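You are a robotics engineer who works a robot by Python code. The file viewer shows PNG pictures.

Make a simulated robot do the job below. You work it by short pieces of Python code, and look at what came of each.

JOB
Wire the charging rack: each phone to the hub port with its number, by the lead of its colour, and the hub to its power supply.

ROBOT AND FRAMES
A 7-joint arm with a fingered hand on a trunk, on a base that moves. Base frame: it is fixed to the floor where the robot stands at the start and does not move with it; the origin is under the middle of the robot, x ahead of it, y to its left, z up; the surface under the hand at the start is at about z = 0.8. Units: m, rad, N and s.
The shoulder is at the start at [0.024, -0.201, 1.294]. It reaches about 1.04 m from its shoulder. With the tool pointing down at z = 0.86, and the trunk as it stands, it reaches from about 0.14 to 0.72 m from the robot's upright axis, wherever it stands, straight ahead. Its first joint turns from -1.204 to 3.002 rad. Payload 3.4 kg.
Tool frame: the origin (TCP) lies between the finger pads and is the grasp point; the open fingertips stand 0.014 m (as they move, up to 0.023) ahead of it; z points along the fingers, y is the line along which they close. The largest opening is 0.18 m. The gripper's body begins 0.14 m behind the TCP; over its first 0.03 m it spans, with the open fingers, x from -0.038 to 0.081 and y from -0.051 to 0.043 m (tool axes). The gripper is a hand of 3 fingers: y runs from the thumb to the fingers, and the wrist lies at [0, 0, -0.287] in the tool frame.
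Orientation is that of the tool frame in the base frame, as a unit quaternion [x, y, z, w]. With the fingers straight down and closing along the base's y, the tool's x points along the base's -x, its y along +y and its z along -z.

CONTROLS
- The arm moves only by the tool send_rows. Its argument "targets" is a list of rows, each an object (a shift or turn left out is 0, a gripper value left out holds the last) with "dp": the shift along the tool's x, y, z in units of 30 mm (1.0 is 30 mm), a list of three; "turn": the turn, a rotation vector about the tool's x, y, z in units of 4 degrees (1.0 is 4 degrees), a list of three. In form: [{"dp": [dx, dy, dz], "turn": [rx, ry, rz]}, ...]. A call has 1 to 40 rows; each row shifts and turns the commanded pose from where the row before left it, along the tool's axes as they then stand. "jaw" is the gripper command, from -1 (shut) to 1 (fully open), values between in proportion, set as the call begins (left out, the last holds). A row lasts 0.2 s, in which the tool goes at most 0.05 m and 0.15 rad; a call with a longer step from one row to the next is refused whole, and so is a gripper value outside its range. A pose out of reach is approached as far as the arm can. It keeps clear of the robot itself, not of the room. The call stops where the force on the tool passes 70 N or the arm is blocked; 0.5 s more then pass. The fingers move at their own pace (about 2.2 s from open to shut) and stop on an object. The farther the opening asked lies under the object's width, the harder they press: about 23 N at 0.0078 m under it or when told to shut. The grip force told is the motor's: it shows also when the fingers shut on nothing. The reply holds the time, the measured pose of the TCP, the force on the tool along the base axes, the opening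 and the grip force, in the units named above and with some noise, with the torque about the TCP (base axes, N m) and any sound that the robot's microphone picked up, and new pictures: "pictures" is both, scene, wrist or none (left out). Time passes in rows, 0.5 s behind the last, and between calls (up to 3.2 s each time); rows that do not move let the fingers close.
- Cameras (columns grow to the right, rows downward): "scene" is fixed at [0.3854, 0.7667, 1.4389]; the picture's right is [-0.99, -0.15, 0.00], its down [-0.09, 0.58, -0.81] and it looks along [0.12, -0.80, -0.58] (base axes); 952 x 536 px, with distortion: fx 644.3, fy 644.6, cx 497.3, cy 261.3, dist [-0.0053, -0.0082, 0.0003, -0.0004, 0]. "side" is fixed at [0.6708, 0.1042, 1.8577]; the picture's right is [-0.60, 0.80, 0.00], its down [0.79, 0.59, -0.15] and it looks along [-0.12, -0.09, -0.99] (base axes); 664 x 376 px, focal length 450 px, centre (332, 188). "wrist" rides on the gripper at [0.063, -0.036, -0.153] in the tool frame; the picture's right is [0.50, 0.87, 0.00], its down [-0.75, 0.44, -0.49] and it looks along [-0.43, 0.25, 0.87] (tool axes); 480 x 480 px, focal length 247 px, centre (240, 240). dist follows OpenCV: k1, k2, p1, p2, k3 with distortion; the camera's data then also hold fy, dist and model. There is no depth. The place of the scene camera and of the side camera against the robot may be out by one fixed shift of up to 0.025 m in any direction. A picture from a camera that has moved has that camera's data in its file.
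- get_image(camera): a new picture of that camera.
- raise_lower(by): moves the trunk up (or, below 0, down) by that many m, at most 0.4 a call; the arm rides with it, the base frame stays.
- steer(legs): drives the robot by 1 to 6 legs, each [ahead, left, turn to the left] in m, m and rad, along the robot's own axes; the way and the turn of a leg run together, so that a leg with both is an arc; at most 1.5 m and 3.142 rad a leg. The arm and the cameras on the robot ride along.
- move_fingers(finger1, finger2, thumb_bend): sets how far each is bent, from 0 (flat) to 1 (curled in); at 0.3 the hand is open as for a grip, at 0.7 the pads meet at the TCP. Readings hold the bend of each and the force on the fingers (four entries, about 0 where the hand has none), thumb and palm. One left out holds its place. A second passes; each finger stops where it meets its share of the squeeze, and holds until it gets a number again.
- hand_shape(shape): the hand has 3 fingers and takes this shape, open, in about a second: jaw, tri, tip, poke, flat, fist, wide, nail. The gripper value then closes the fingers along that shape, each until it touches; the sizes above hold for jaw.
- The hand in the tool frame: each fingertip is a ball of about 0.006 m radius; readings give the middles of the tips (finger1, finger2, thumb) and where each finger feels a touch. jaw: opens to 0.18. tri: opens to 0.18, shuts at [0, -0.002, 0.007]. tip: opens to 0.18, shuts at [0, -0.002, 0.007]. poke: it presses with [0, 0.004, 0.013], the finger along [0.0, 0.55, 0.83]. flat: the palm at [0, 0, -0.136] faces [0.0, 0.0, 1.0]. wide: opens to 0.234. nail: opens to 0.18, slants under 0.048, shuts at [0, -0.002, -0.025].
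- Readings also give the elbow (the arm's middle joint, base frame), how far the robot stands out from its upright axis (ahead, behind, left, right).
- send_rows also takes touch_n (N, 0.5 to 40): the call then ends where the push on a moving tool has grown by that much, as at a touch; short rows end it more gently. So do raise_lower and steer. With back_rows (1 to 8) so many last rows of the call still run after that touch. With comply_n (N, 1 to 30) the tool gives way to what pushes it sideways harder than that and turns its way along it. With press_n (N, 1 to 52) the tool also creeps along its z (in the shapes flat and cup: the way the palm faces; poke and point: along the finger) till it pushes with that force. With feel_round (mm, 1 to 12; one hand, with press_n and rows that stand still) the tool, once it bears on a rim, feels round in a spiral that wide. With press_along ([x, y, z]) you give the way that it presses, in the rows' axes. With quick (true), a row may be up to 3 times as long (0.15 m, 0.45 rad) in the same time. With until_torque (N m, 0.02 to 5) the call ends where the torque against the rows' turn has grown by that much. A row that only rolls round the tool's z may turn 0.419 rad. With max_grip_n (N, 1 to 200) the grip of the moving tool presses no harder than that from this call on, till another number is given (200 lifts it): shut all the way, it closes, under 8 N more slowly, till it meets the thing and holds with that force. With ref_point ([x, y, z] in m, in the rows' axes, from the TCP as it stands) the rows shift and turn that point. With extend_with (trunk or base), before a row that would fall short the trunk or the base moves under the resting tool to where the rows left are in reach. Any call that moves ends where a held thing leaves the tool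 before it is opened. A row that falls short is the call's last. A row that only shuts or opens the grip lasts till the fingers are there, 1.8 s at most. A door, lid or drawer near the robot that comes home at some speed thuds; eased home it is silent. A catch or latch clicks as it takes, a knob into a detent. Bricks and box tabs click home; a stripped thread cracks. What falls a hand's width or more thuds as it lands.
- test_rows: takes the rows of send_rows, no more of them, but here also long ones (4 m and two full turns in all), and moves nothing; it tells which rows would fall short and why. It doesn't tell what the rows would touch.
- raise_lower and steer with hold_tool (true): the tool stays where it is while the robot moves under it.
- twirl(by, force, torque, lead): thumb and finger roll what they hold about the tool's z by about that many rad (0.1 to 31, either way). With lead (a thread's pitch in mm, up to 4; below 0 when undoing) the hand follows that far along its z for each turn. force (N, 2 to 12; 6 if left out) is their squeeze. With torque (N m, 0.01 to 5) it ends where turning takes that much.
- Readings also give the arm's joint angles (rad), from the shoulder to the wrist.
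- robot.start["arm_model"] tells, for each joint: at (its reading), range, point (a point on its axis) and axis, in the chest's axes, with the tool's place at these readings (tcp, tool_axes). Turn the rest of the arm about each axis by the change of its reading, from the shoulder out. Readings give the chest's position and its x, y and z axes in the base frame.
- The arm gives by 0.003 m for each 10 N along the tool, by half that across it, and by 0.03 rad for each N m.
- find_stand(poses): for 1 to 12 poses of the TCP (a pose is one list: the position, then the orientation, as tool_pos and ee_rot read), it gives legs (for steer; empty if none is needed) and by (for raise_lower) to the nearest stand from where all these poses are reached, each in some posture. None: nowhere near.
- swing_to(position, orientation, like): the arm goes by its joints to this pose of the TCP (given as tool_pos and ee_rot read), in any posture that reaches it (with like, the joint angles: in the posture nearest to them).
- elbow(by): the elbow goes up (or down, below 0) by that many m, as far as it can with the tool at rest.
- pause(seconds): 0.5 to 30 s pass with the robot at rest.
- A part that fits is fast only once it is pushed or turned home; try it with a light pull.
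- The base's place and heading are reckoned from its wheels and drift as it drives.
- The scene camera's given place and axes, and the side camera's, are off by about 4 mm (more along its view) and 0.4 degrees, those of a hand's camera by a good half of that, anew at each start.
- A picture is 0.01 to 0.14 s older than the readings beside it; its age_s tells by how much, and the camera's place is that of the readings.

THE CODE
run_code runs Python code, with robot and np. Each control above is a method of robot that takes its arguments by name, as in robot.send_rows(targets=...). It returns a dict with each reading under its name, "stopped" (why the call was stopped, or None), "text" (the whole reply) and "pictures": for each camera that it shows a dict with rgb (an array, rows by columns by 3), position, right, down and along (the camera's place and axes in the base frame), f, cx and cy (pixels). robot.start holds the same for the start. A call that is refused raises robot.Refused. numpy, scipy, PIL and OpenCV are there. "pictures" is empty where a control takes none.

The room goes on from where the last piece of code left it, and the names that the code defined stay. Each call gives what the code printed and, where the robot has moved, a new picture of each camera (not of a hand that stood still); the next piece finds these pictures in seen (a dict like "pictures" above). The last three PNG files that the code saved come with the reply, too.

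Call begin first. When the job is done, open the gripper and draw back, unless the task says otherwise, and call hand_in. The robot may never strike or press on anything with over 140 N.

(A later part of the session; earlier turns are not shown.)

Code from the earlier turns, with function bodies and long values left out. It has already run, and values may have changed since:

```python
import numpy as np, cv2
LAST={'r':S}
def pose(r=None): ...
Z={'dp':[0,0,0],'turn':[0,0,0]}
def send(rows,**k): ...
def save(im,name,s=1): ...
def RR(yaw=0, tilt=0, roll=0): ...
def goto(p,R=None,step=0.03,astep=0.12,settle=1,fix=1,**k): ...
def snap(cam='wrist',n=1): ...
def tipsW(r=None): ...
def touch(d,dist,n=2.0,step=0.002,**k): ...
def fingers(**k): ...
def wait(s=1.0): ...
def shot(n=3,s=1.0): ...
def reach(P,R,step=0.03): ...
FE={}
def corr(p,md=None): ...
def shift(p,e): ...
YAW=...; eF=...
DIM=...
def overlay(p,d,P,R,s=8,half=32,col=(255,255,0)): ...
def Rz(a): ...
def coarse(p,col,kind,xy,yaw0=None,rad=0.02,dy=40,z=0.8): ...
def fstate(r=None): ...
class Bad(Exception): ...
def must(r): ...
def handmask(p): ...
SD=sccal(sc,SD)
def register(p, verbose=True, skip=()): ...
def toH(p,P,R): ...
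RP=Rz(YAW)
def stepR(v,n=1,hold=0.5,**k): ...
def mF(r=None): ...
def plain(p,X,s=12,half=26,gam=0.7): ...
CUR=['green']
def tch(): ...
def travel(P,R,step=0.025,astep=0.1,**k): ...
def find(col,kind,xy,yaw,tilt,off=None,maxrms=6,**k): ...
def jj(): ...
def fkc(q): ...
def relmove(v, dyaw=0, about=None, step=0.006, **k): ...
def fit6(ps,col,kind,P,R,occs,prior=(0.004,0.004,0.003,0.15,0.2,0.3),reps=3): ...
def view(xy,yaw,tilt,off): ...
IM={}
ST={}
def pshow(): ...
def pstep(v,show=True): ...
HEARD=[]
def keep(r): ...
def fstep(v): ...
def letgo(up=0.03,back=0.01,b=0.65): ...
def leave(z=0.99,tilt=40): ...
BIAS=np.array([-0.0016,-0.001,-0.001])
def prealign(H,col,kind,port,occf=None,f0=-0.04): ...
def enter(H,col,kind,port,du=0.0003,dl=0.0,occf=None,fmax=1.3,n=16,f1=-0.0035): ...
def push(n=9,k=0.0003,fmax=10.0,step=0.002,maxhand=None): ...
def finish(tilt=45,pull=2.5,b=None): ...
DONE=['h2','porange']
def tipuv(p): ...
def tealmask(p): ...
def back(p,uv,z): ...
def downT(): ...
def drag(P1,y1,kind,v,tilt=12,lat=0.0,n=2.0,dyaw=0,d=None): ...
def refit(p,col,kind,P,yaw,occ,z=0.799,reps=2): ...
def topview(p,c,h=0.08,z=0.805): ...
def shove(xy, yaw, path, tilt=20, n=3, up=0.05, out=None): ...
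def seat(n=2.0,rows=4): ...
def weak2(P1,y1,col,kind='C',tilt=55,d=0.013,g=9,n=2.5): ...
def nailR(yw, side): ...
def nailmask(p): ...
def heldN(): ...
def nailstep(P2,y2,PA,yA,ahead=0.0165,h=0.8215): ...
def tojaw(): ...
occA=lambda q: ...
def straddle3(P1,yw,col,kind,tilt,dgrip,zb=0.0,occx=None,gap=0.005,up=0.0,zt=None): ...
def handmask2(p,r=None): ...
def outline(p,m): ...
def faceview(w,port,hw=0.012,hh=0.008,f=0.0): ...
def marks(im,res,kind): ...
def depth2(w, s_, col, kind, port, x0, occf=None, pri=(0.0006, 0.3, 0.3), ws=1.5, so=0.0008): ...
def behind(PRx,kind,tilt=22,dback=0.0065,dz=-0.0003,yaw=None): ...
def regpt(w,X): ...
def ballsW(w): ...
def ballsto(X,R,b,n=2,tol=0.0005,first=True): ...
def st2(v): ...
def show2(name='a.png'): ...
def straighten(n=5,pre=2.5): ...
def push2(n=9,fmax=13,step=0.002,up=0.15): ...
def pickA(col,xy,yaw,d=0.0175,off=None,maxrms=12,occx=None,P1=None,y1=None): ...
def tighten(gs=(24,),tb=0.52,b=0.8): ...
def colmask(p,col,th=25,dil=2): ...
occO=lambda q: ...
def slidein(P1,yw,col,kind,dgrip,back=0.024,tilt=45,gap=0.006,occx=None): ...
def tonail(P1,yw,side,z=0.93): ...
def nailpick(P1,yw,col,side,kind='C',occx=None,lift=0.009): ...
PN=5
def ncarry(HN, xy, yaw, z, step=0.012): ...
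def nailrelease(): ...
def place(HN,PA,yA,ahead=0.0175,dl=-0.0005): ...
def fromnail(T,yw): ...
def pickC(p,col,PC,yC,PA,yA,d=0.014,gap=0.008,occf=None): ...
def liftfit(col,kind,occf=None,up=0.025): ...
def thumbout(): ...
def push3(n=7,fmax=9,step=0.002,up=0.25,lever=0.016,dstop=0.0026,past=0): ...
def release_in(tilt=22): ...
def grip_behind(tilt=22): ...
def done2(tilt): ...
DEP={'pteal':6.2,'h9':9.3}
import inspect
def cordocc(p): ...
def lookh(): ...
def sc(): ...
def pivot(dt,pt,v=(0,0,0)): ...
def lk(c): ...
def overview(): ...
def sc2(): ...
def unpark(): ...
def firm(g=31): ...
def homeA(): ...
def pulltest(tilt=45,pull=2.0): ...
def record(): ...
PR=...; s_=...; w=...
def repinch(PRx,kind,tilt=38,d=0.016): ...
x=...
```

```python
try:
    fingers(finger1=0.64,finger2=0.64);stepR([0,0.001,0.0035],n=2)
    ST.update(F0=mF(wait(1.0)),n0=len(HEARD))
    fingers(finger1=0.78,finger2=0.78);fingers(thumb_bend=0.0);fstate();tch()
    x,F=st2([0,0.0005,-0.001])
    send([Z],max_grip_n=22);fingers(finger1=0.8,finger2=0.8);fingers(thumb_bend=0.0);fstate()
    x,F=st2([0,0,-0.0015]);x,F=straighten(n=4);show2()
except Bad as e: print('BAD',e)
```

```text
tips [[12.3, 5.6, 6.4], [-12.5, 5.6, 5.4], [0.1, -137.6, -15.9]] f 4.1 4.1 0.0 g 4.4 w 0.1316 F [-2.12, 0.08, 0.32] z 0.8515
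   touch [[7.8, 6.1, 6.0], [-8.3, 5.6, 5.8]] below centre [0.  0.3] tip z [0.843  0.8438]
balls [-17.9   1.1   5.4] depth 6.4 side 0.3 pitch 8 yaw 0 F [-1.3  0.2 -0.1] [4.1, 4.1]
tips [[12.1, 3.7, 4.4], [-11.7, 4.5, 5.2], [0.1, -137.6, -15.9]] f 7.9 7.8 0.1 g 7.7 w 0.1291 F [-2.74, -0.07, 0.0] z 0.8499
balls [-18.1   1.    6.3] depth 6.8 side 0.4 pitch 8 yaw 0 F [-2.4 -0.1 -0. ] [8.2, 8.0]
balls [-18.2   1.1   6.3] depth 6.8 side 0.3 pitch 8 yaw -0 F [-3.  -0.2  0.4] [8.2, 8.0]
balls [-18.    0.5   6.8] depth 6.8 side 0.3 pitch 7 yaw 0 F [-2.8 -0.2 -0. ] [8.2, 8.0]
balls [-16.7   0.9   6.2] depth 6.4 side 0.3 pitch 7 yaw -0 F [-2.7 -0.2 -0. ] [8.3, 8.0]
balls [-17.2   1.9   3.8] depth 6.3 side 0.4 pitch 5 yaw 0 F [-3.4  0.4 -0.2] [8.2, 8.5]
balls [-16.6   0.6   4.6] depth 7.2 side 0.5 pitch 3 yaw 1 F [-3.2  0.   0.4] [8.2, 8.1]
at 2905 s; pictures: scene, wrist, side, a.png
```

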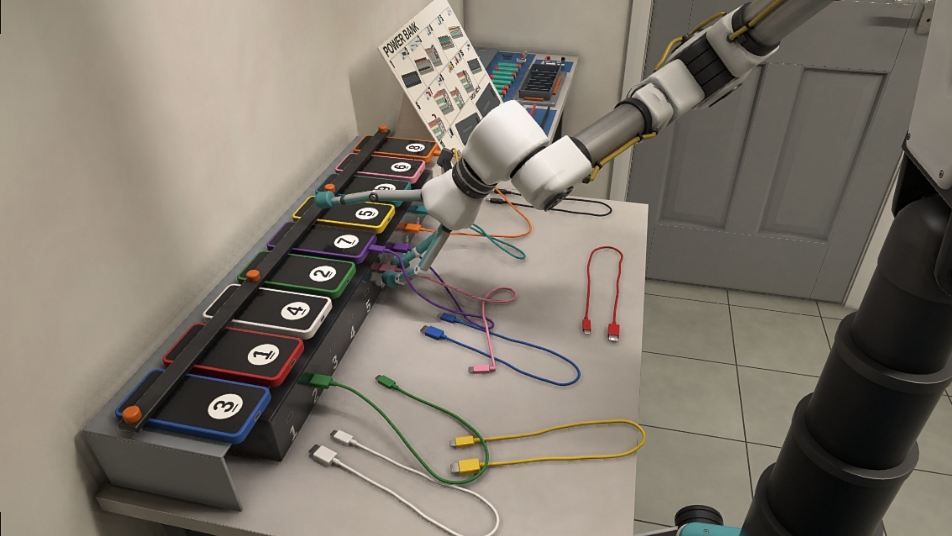

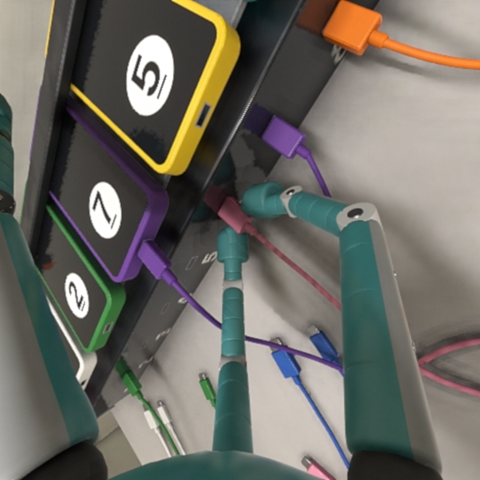

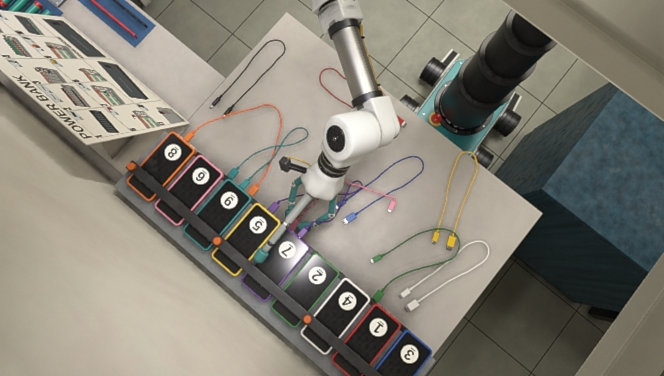

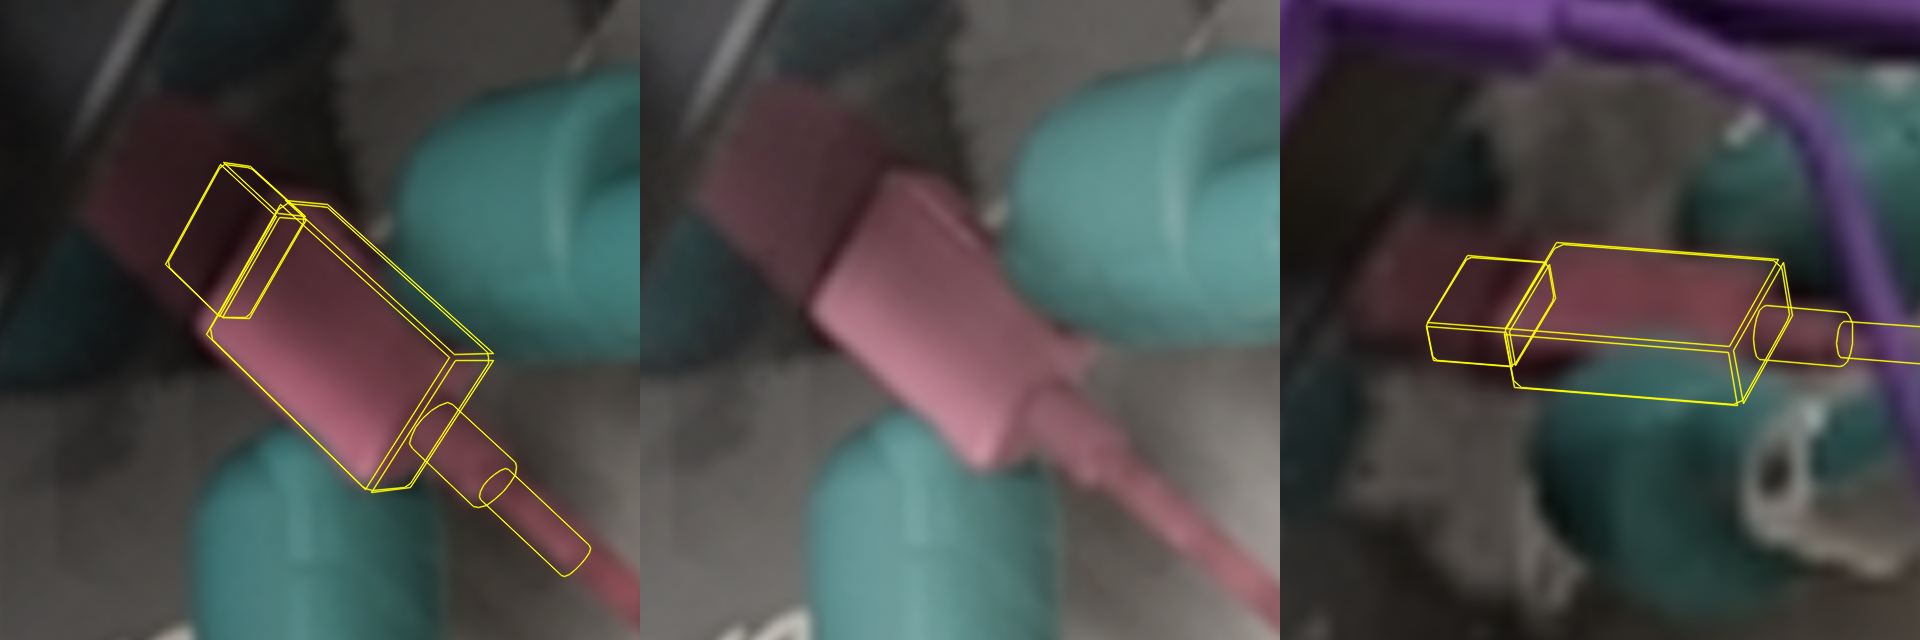

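```python
try:
    x,F=st2([0.001,0,-0.001])
    x,F=push3(n=6,fmax=8.5,step=0.0018,up=0.1,lever=0.018,dstop=1,past=1);print(HEARD[ST['n0']:])
except Bad as e: print('BAD',e)
```

```text
balls [-14.9  -0.5   3.7] depth 7.1 side 0.3 pitch 1 yaw 1 F [-3.8  0.8  0.7] [8.2, 8.6]
balls [-16.8   1.7   2.2] depth 7.5 side 0.4 pitch -0 yaw 1 F [-6.   0.3  0.5] [8.6, 8.9]
balls [-16.    0.5   0.7] depth 7.6 side 0.5 pitch -1 yaw 1 F [-8.4 -0.5  1.4] [9.5, 9.2]
balls [-14.2   3.    1.2] depth 7.7 side 0.5 pitch -1 yaw 0 F [-8.9 -0.4  0.7] [9.8, 9.0]
[]
at 2909 s; pictures: scene, wrist, side, a.png
```

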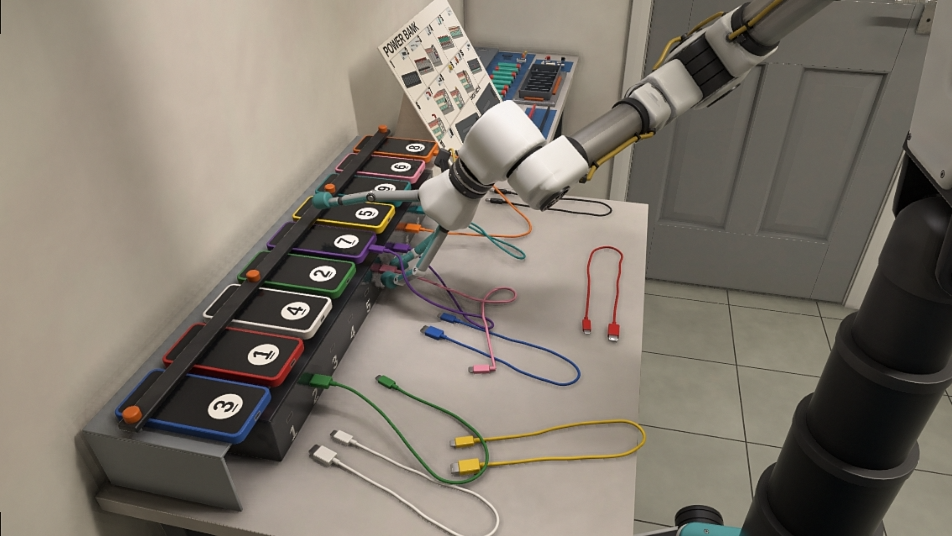

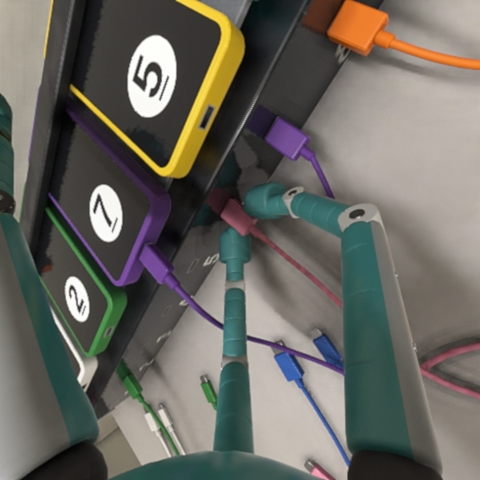

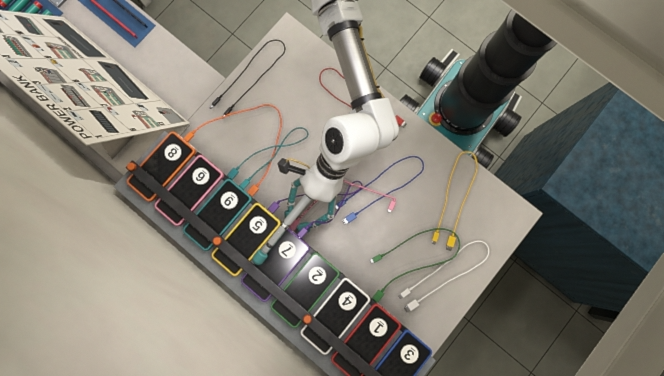

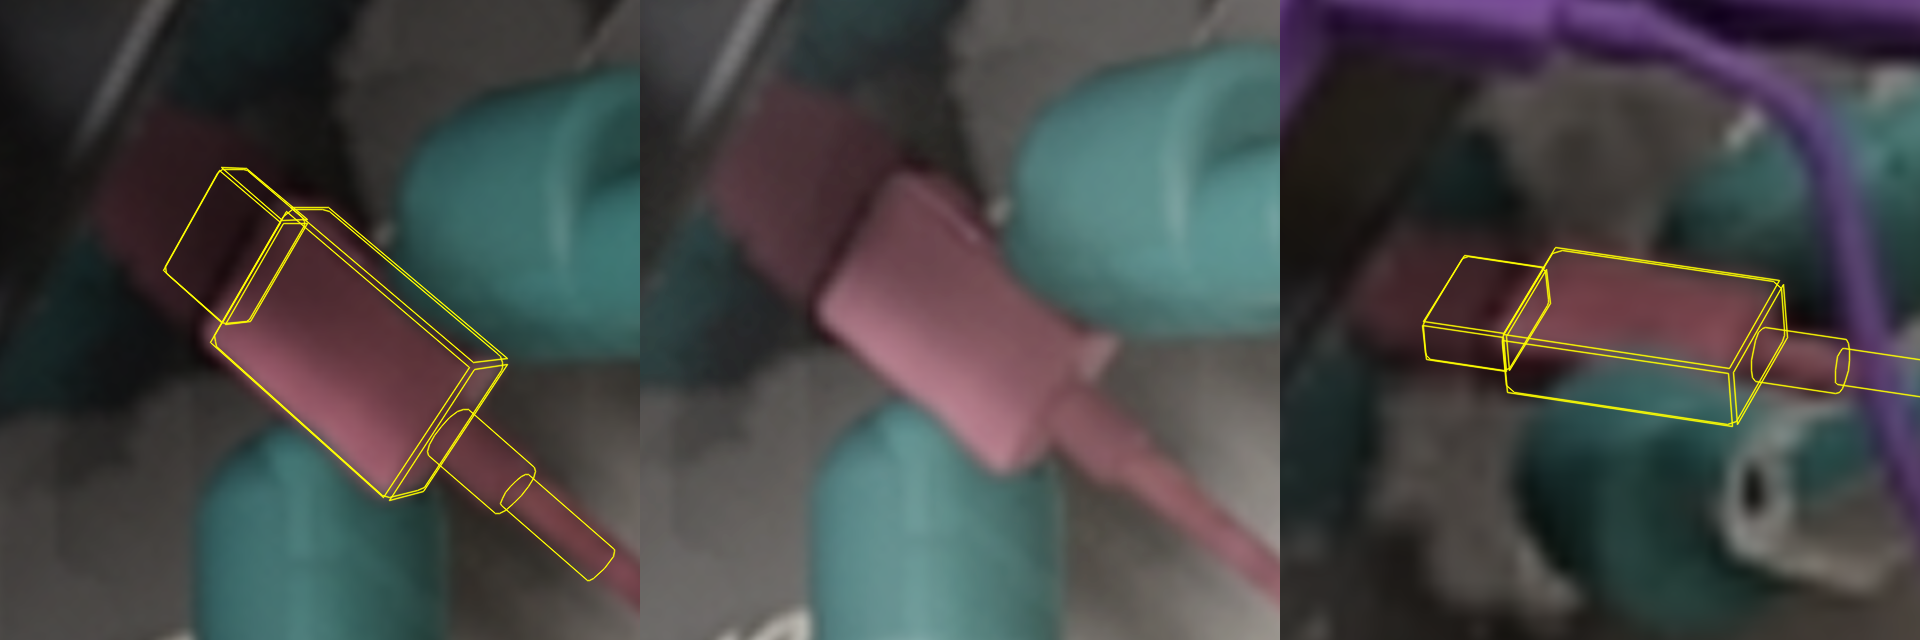

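```python
def ease(to=-3.5,n=5):
    F=mF(wait(0.5))-ST['F0']
    for i in range(n):
        if F[0]>to: break
        F=fstep(np.array([-0.0018,np.clip(0.0004*F[1],-0.0008,0.0008),np.clip(0.0003*F[2],-0.0008,0.0008)-0.0003]))
try:
    ease();letgo(up=0.016,back=0.035,b=0.63);record()
    stepR([-0.02,-0.025,0.002],n=6);record()
except Bad as e: print('BAD',e)
```

```text
F [-6.4 -0.2  1.1] [9.1, 8.8]
  F [-4.7  0.2  1.2] [8.3, 8.5]
  F [-3.4  0.6  0.2] [8.0, 8.7]
tips [[18.7, 11.4, 7.0], [-19.5, 11.9, 6.6], [0.1, -137.6, -15.9]] f 0.1 0.0 0.0 g 0.1 w 0.1366 F [0.21, 0.13, -0.25] z 0.8447
balls [-55.5   0.8  10.1] depth 8.2 side 0.4 pitch -1 yaw 0 F [ 0.3 -0.1 -0.4] [0.0, 0.1]
['h2', 'porange', 'h8', 'pteal', 'h9', 'ppurple', 'h7', 'h6'] {'pteal': 6.2, 'h9': 9.3, 'ppurple': np.float64(6.2), 'h7': np.float64(9.2), 'h6': 8.2}
balls [-77.1 -25.7  12.3] depth 8.2 side 0.4 pitch -1 yaw 0 F [-0.  -0.1 -0.4] [0.0, 0.1]
['h2', 'porange', 'h8', 'pteal', 'h9', 'ppurple', 'h7', 'h6'] {'pteal': 6.2, 'h9': 9.3, 'ppurple': np.float64(6.2), 'h7': np.float64(9.2), 'h6': 8.2}
at 2922 s; pictures: scene, wrist, side, a.png
```

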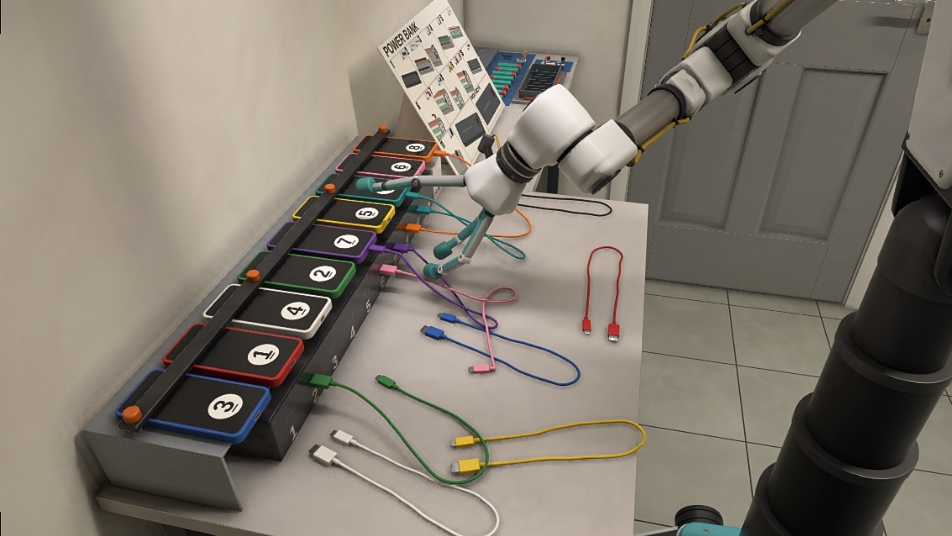

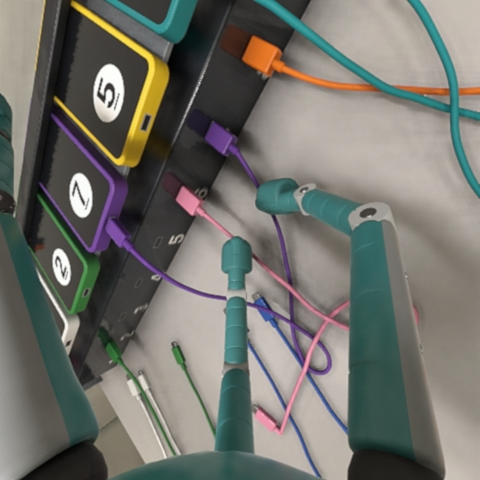

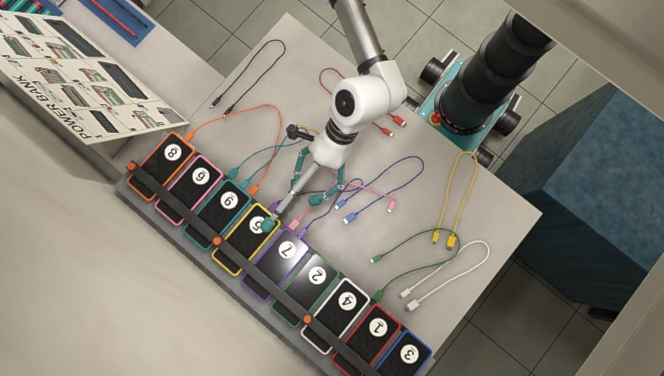

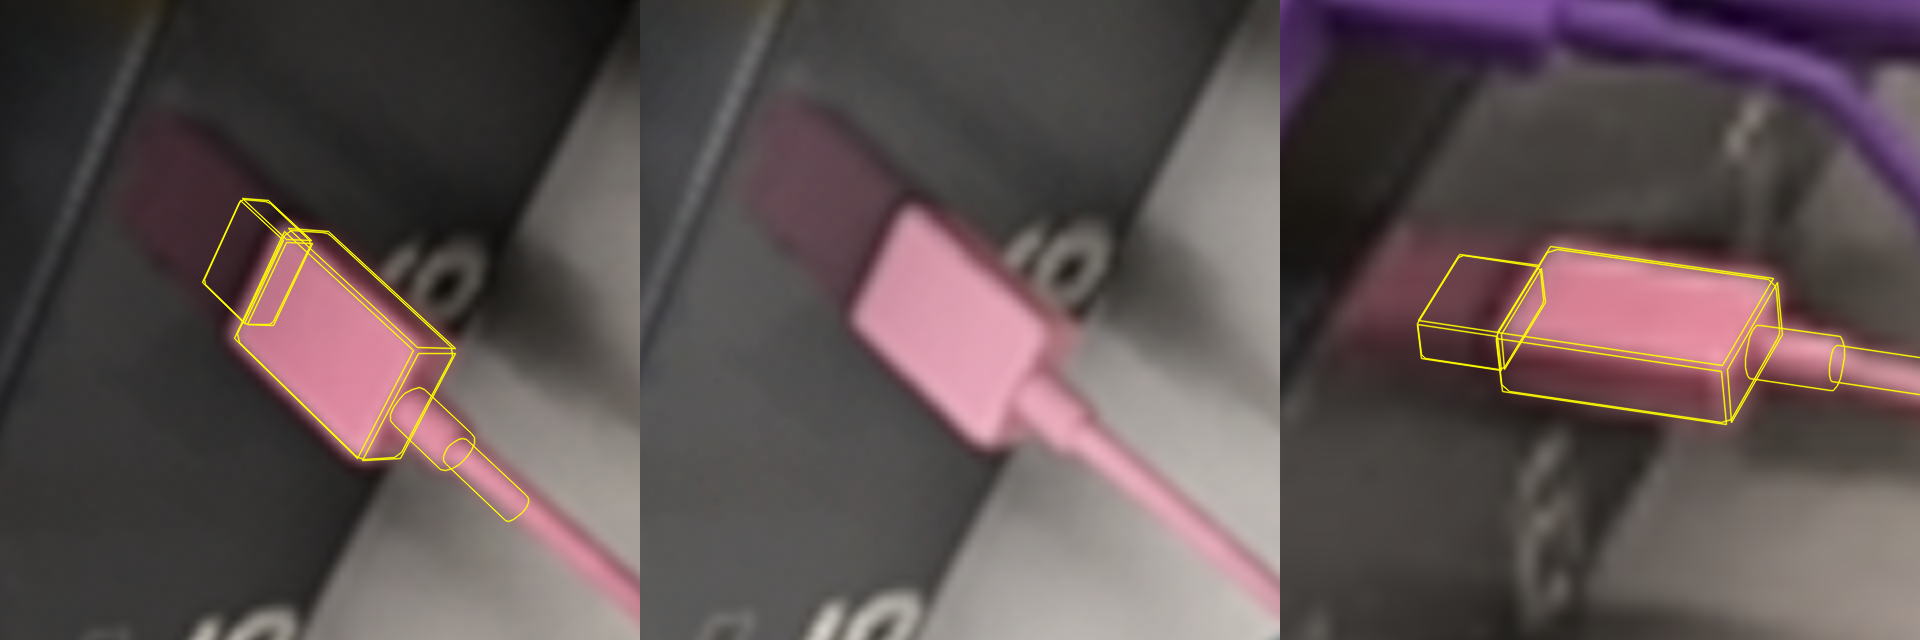

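```python
w=register(corr(shot(4,0.6)));s_=shift(snap('scene',8),SD);ims=[]
for c,k in(('pink','h6'),('purple','h7'),('orange','h8')):
    x,PR=depth2(w,s_,c,'A',k,np.array([0.009,0,0,0]));ims.append(plain(w,FE[k]-0.004*eF,14,22,0.55))
save(np.hstack(ims),'a.png')
stepR([-0.02,-0.01,0.02],n=5);leave();jj()
```

```text
reg ['h5', 'pgreen', 'Lgreen', 'Lpurple', 'pyellow', 'Lyellow'] shift mm [0.5 0.  0.6] res px 0.21
depth 8.1 side 0.4 pitch -0.8 yaw -0.1 sceneoff 0.3 rms 6.2
depth 8.2 side 0.1 pitch 0.4 yaw -2.4 sceneoff -0.2 rms 7.6
depth 8.1 side -0.3 pitch 1.3 yaw -0.6 sceneoff -0.1 rms 7.1
q [0.32, 0.95, -1.06, 2.49, 0.03, -1.53, -1.83] elbow [0.14, -0.34, 1.15]
at 2932 s; pictures: scene, wrist, side, a.png
```

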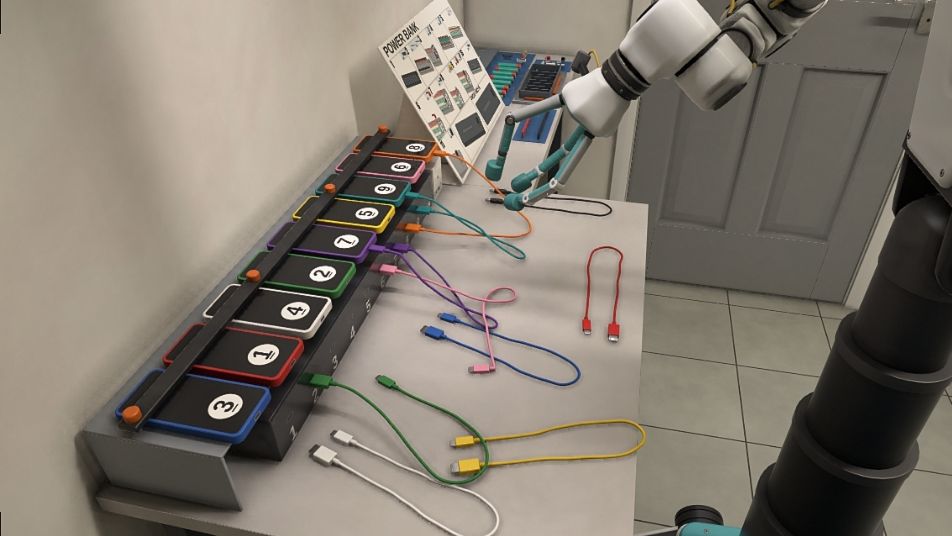

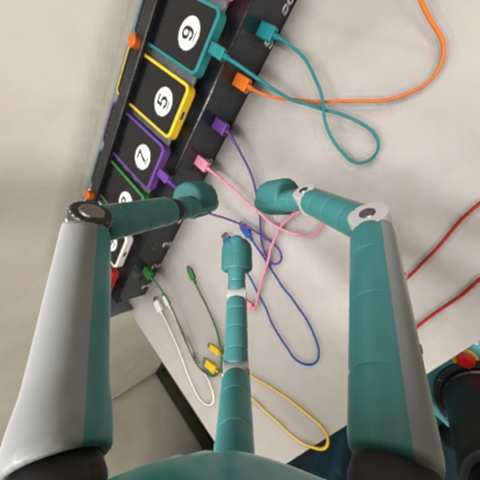

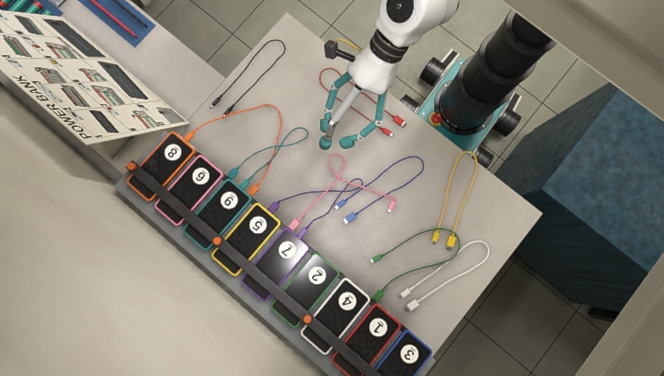

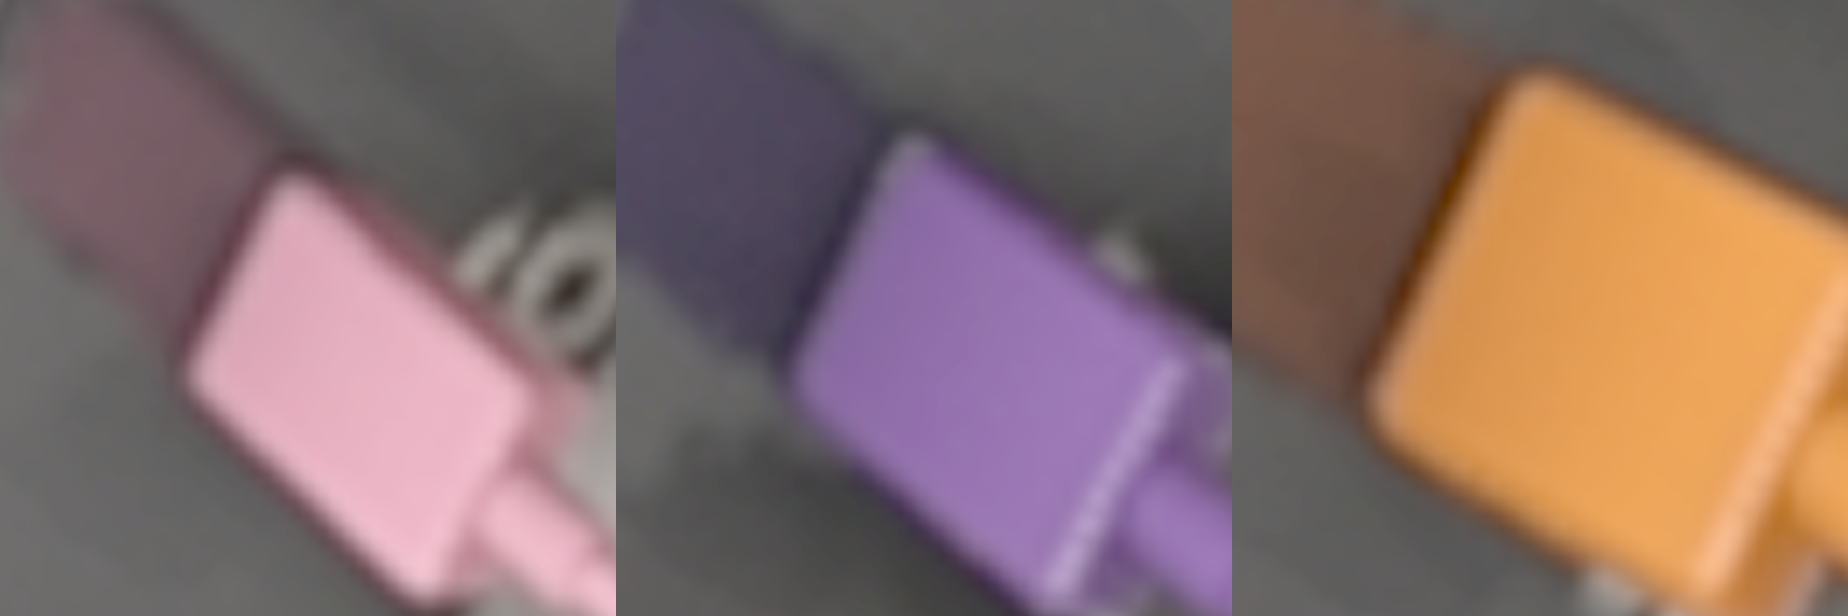

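```python
try:
    travel([0.44,0.10,0.92],RR(0,20,-90));jj()
    p=view((0.39,0.125),0,20,(-0.02,0.05,0.07));save(topview(p,(0.40,0.125),0.16,0.802),'b.png');jj()
except Bad as e: print('BAD',e)
```

```text
q [0.45, 0.53, -1.19, 2.33, 0.29, -1.85, -1.83] elbow [0.21, -0.21, 1.07]
q [0.36, 0.39, -1.38, 2.22, 0.08, -1.84, -1.72] elbow [0.18, -0.16, 1.04]
at 2937 s; pictures: scene, wrist, side, b.png
```

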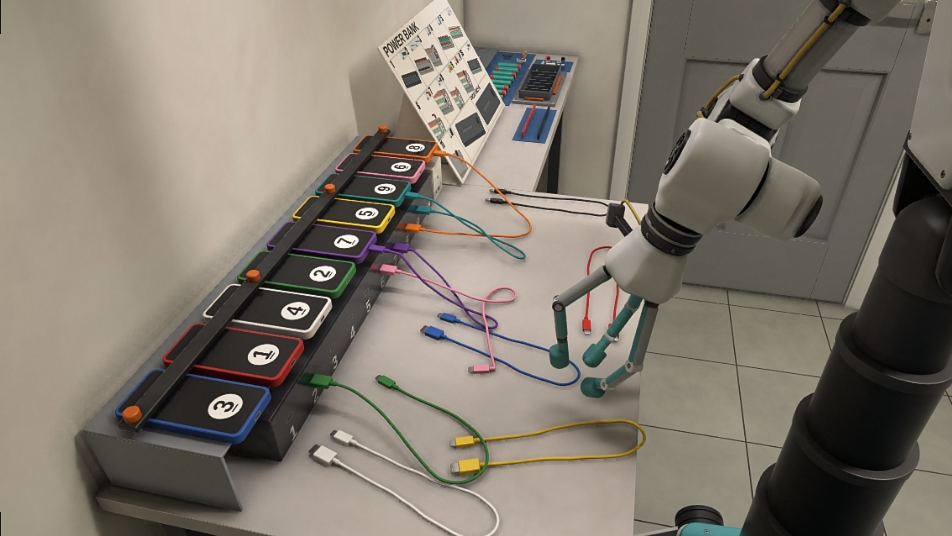

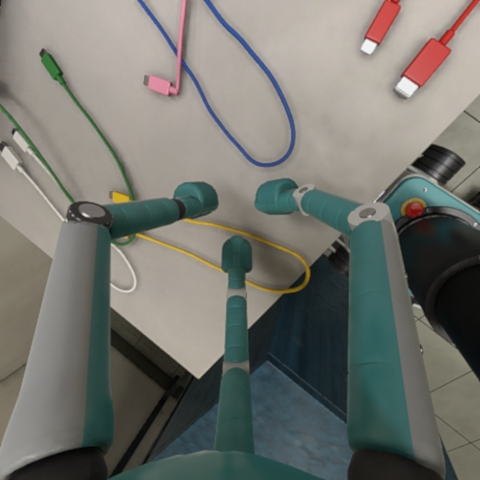

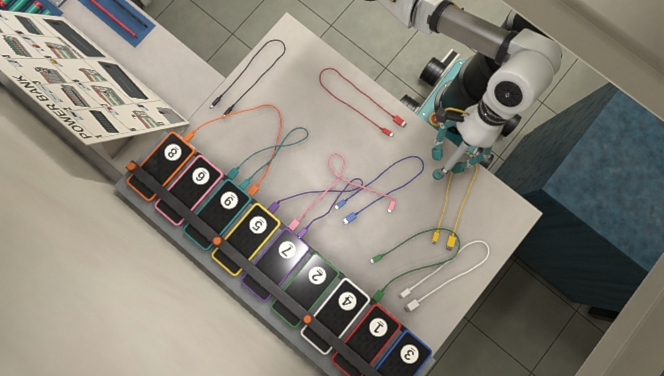

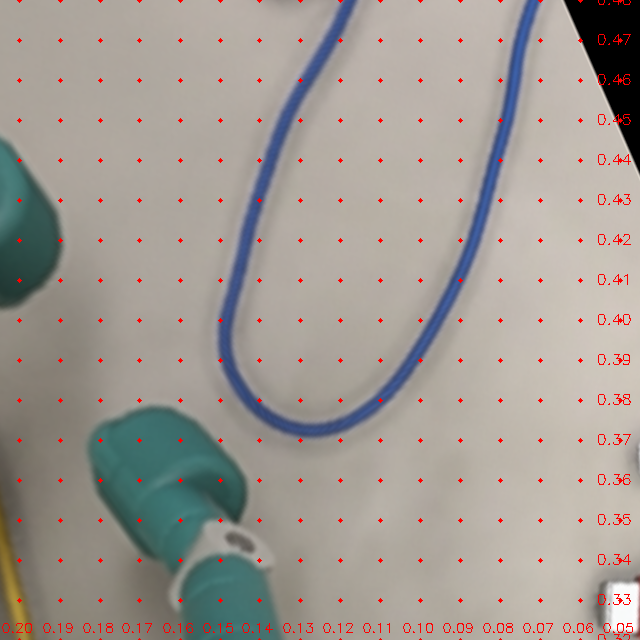

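```python
try:
    shove((0.425,0.117),-8,[(-0.03,0.007),(-0.04,0.012),(-0.04,0.012)],tilt=15,up=0.07)
except Bad as e: print('BAD',e)
jj();save(sc2(),'b.png')
```

```text
down True [0.8085 0.8088 0.8094]
None [0.3, 0.5, 0.6] [0.8088 0.8091 0.8097]
None [-0.9, 0.2, 0.0] [0.8105 0.8108 0.8114]
None [0.6, 0.1, 0.5] [0.8096 0.8099 0.8105]
q [0.31, 0.4, -1.38, 2.37, 0.12, -2.01, -1.57] elbow [0.16, -0.16, 1.03]
at 2956 s; pictures: scene, wrist, side, b.png
```

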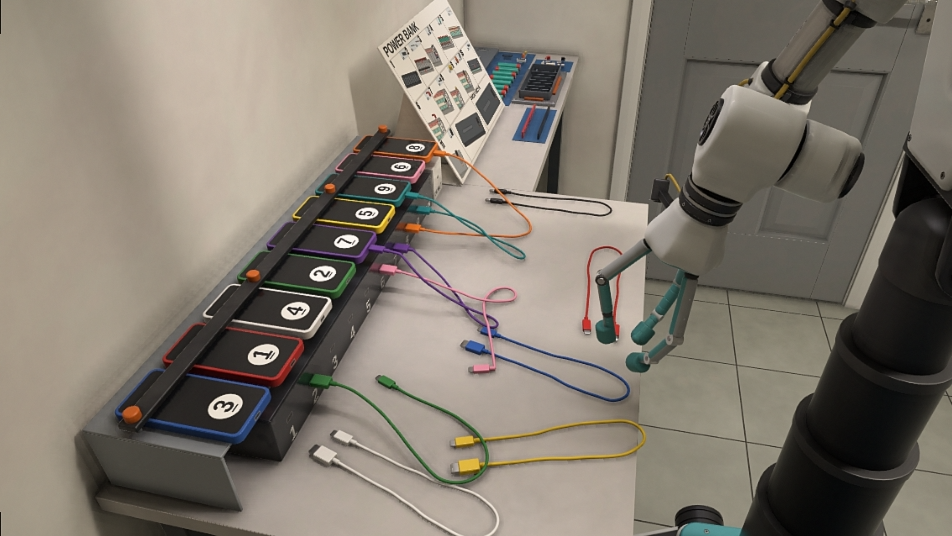

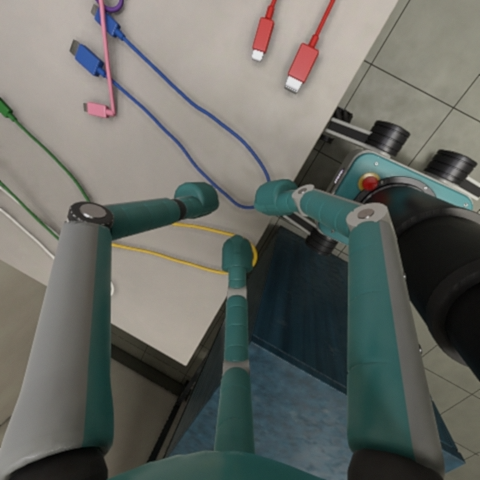

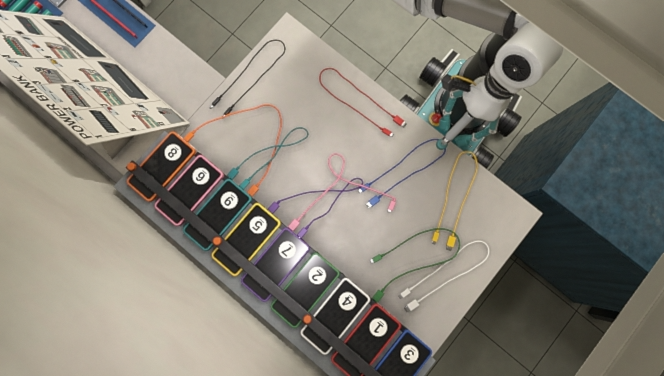

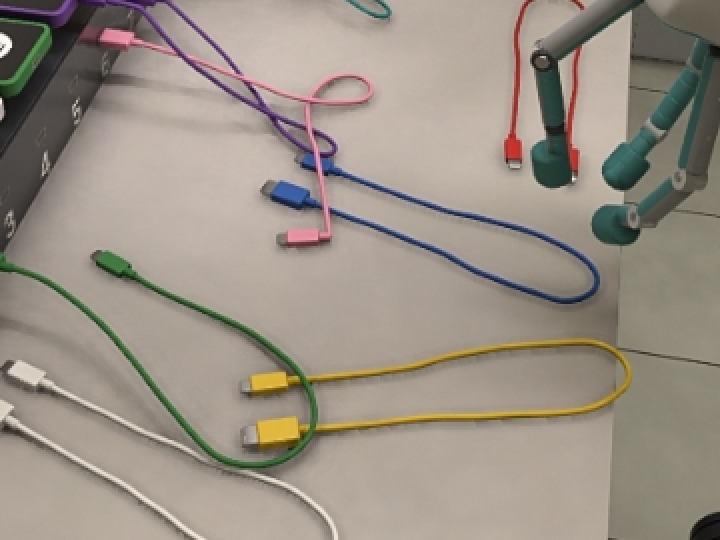

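```python
try:
    travel([0.44,0.16,0.91],RR(0,35,-90))
    PC,yC=find('pink','C',(0.497,0.143),15,45,maxrms=9)
    p=corr(shot(3,0.5));PA,yA=coarse(p,'blue','A',(0.515,0.10),-20);PA,yA=refit(p,'blue','A',PA,yA,np.maximum(handmask(p),colmask(p,'pink',12)),reps=3)
    save(np.hstack([topview(p,(0.50,0.10),0.13),overlay(p,DIM['A'],PA,Rz(yA),10,32)]),'b.png')
except Bad as e: print('BAD',e)
```

```text
located pink C [0.5134 0.1421 0.8018] 13.2 rms 8.1 hidden corners 0
refit blue A [0.5297 0.0973] -16.9 rms 3.5
at 2960 s; pictures: scene, wrist, side, loc.png, b.png
```

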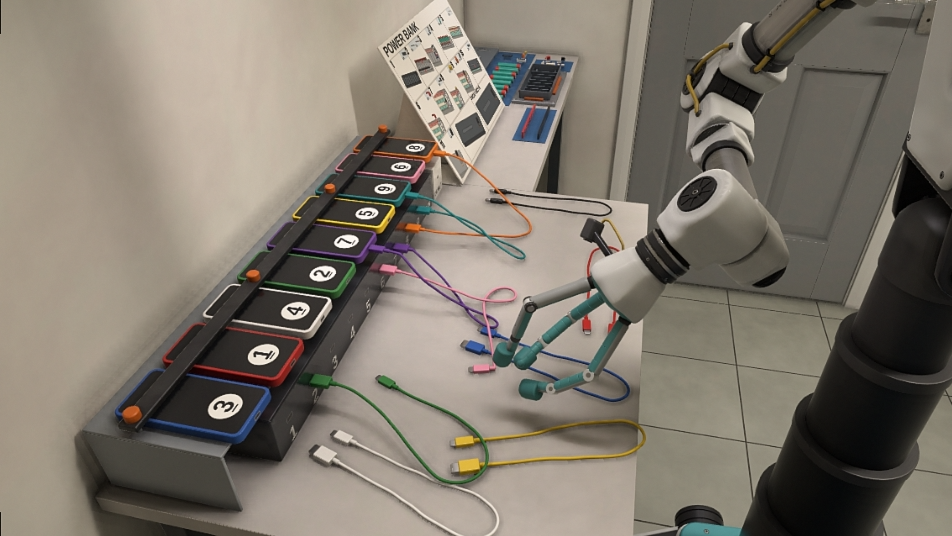

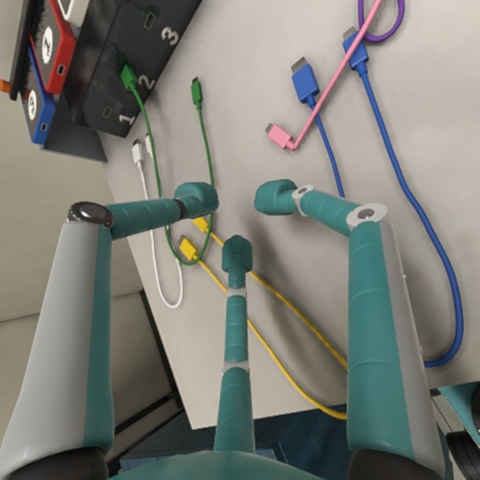

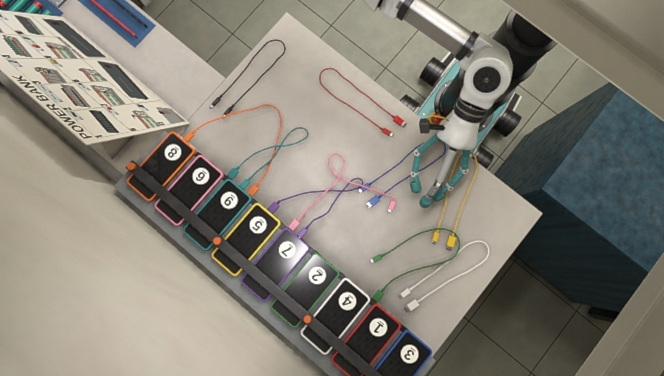

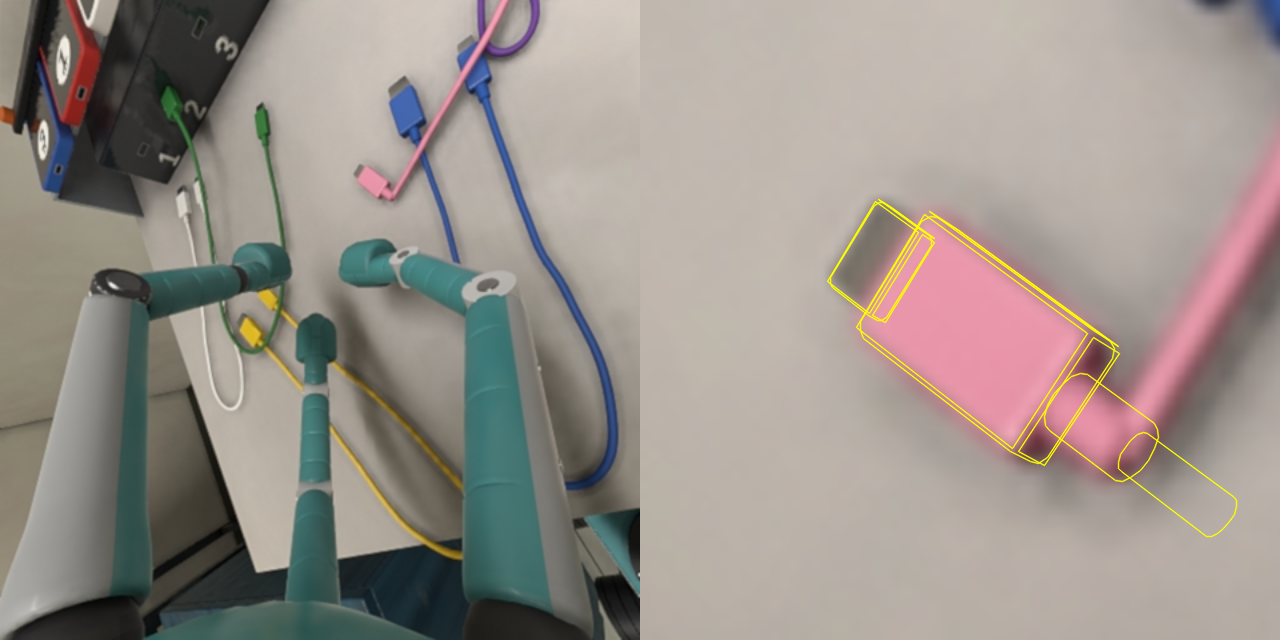

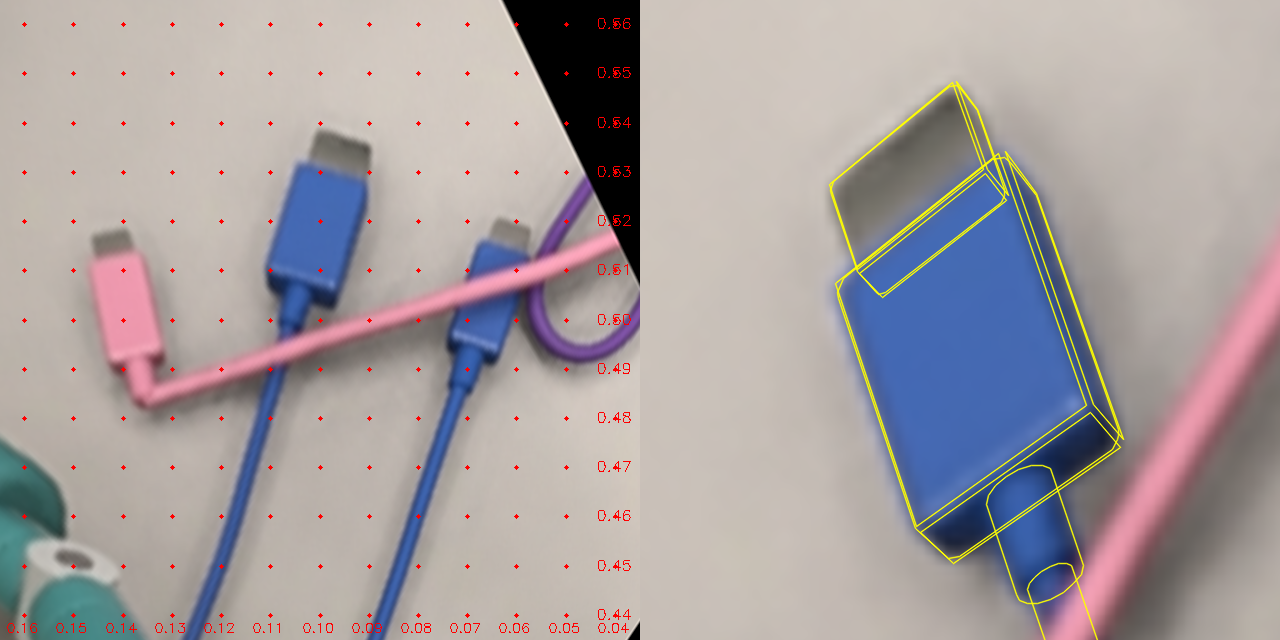

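```python
def nailpick(P1,yw,col,side,kind='C',occx=None,lift=0.009,jw=None,df=0.0):
    jw=jw or (-0.76 if kind=='C' else -0.72)
    R,b=nailR(yw,side);d=DIM[kind];G=P1+Rz(yw).apply([-d['L']/2+df,0,0]);G[2]=0.81;CUR[0]=col
    send([Z]*3,jaw=jw,max_grip_n=5)
    travel(G+[0,0,0.035]-R.apply(b),R,step=0.012);travel(G+[0,0,0.011]-R.apply(b),R,step=0.006,touch_n=2)
    p=corr(shot(2,0.6));occ=nailmask(p)
    if occx: occ=np.maximum(occ,occx(p))
    P2,y2=refit(p,col,kind,P1,yw,occ,reps=3);Pt,Rt=pose();e=P2+Rz(y2).apply([-d['L']/2+df,0,0])-(Pt+Rt.apply(b+BIAS*[1,1,0]*0.6));e[2]=0;print('recheck',(Rz(-yw).apply(e)*1000).round(1));IM['re']=overlay(p,d,P2,Rz(y2),8,40)
    if np.abs(e).max()<0.0045: relmove(e*0.8)
    r=touch([0,0,-1],0.022,n=1.5,step=0.0015);print('down',r['stopped'] is not None,tipsW()[:,2].round(4))
    if tipsW()[:,2].min()>0.809: raise Bad('touched high')
    send([Z]*4,press_n=PN);fstate();send([Z]*6,jaw=-1,max_grip_n=5,press_n=PN);wait(0.5);fstate()
    relmove(np.array([0,0,lift]),step=0.008);wait(0.5);fstate();print(LAST['r'].get('touch'));heldN()
    p=corr(shot(3,0.5));zc=tipsW()[:,2].mean()-0.0037
    P3,R3=fit6([p],col,kind,np.r_[P2[:2],zc],Rz(y2),[nailmask(p)],prior=(0.003,0.003,0.0005,0.05,0.05,0.3))
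    save(np.hstack([IM['re'],overlay(p,d,P3,R3,8,40),plain(shift(snap('scene',4),SD),P3,16,20)]),'a.png')
    return toH(p,P3,R3)
try:
    travel([0.42,0.12,0.90],RR(10,20,-90))
    p=view((0.335,0.035),20,10,(0.0,0.045,0.06));jj()
    PR_,yR=coarse(p,'red','A',(0.328,0.036),90,rad=0.008,dy=12);PR_,yR=refit(p,'red','A',PR_,yR,handmask(p),reps=3)
    save(np.hstack([topview(p,(0.345,0.03),0.10),overlay(p,DIM['A'],PR_,Rz(yR),10,32)]),'b.png')
    R,b=nailR(yR,1);print(reach(np.r_[PR_[:2],0.87],R,0.02))
except Bad as e: print('BAD',e)
```

```text
q [0.52, 0.79, -1.51, 2.45, 0.4, -1.62, -1.92] elbow [0.2, -0.29, 1.12]
refit red A [0.3289 0.0463] 88.2 rms 4.2
(True, 'every row is in reach')
at 2965 s; pictures: scene, wrist, side, b.png
```

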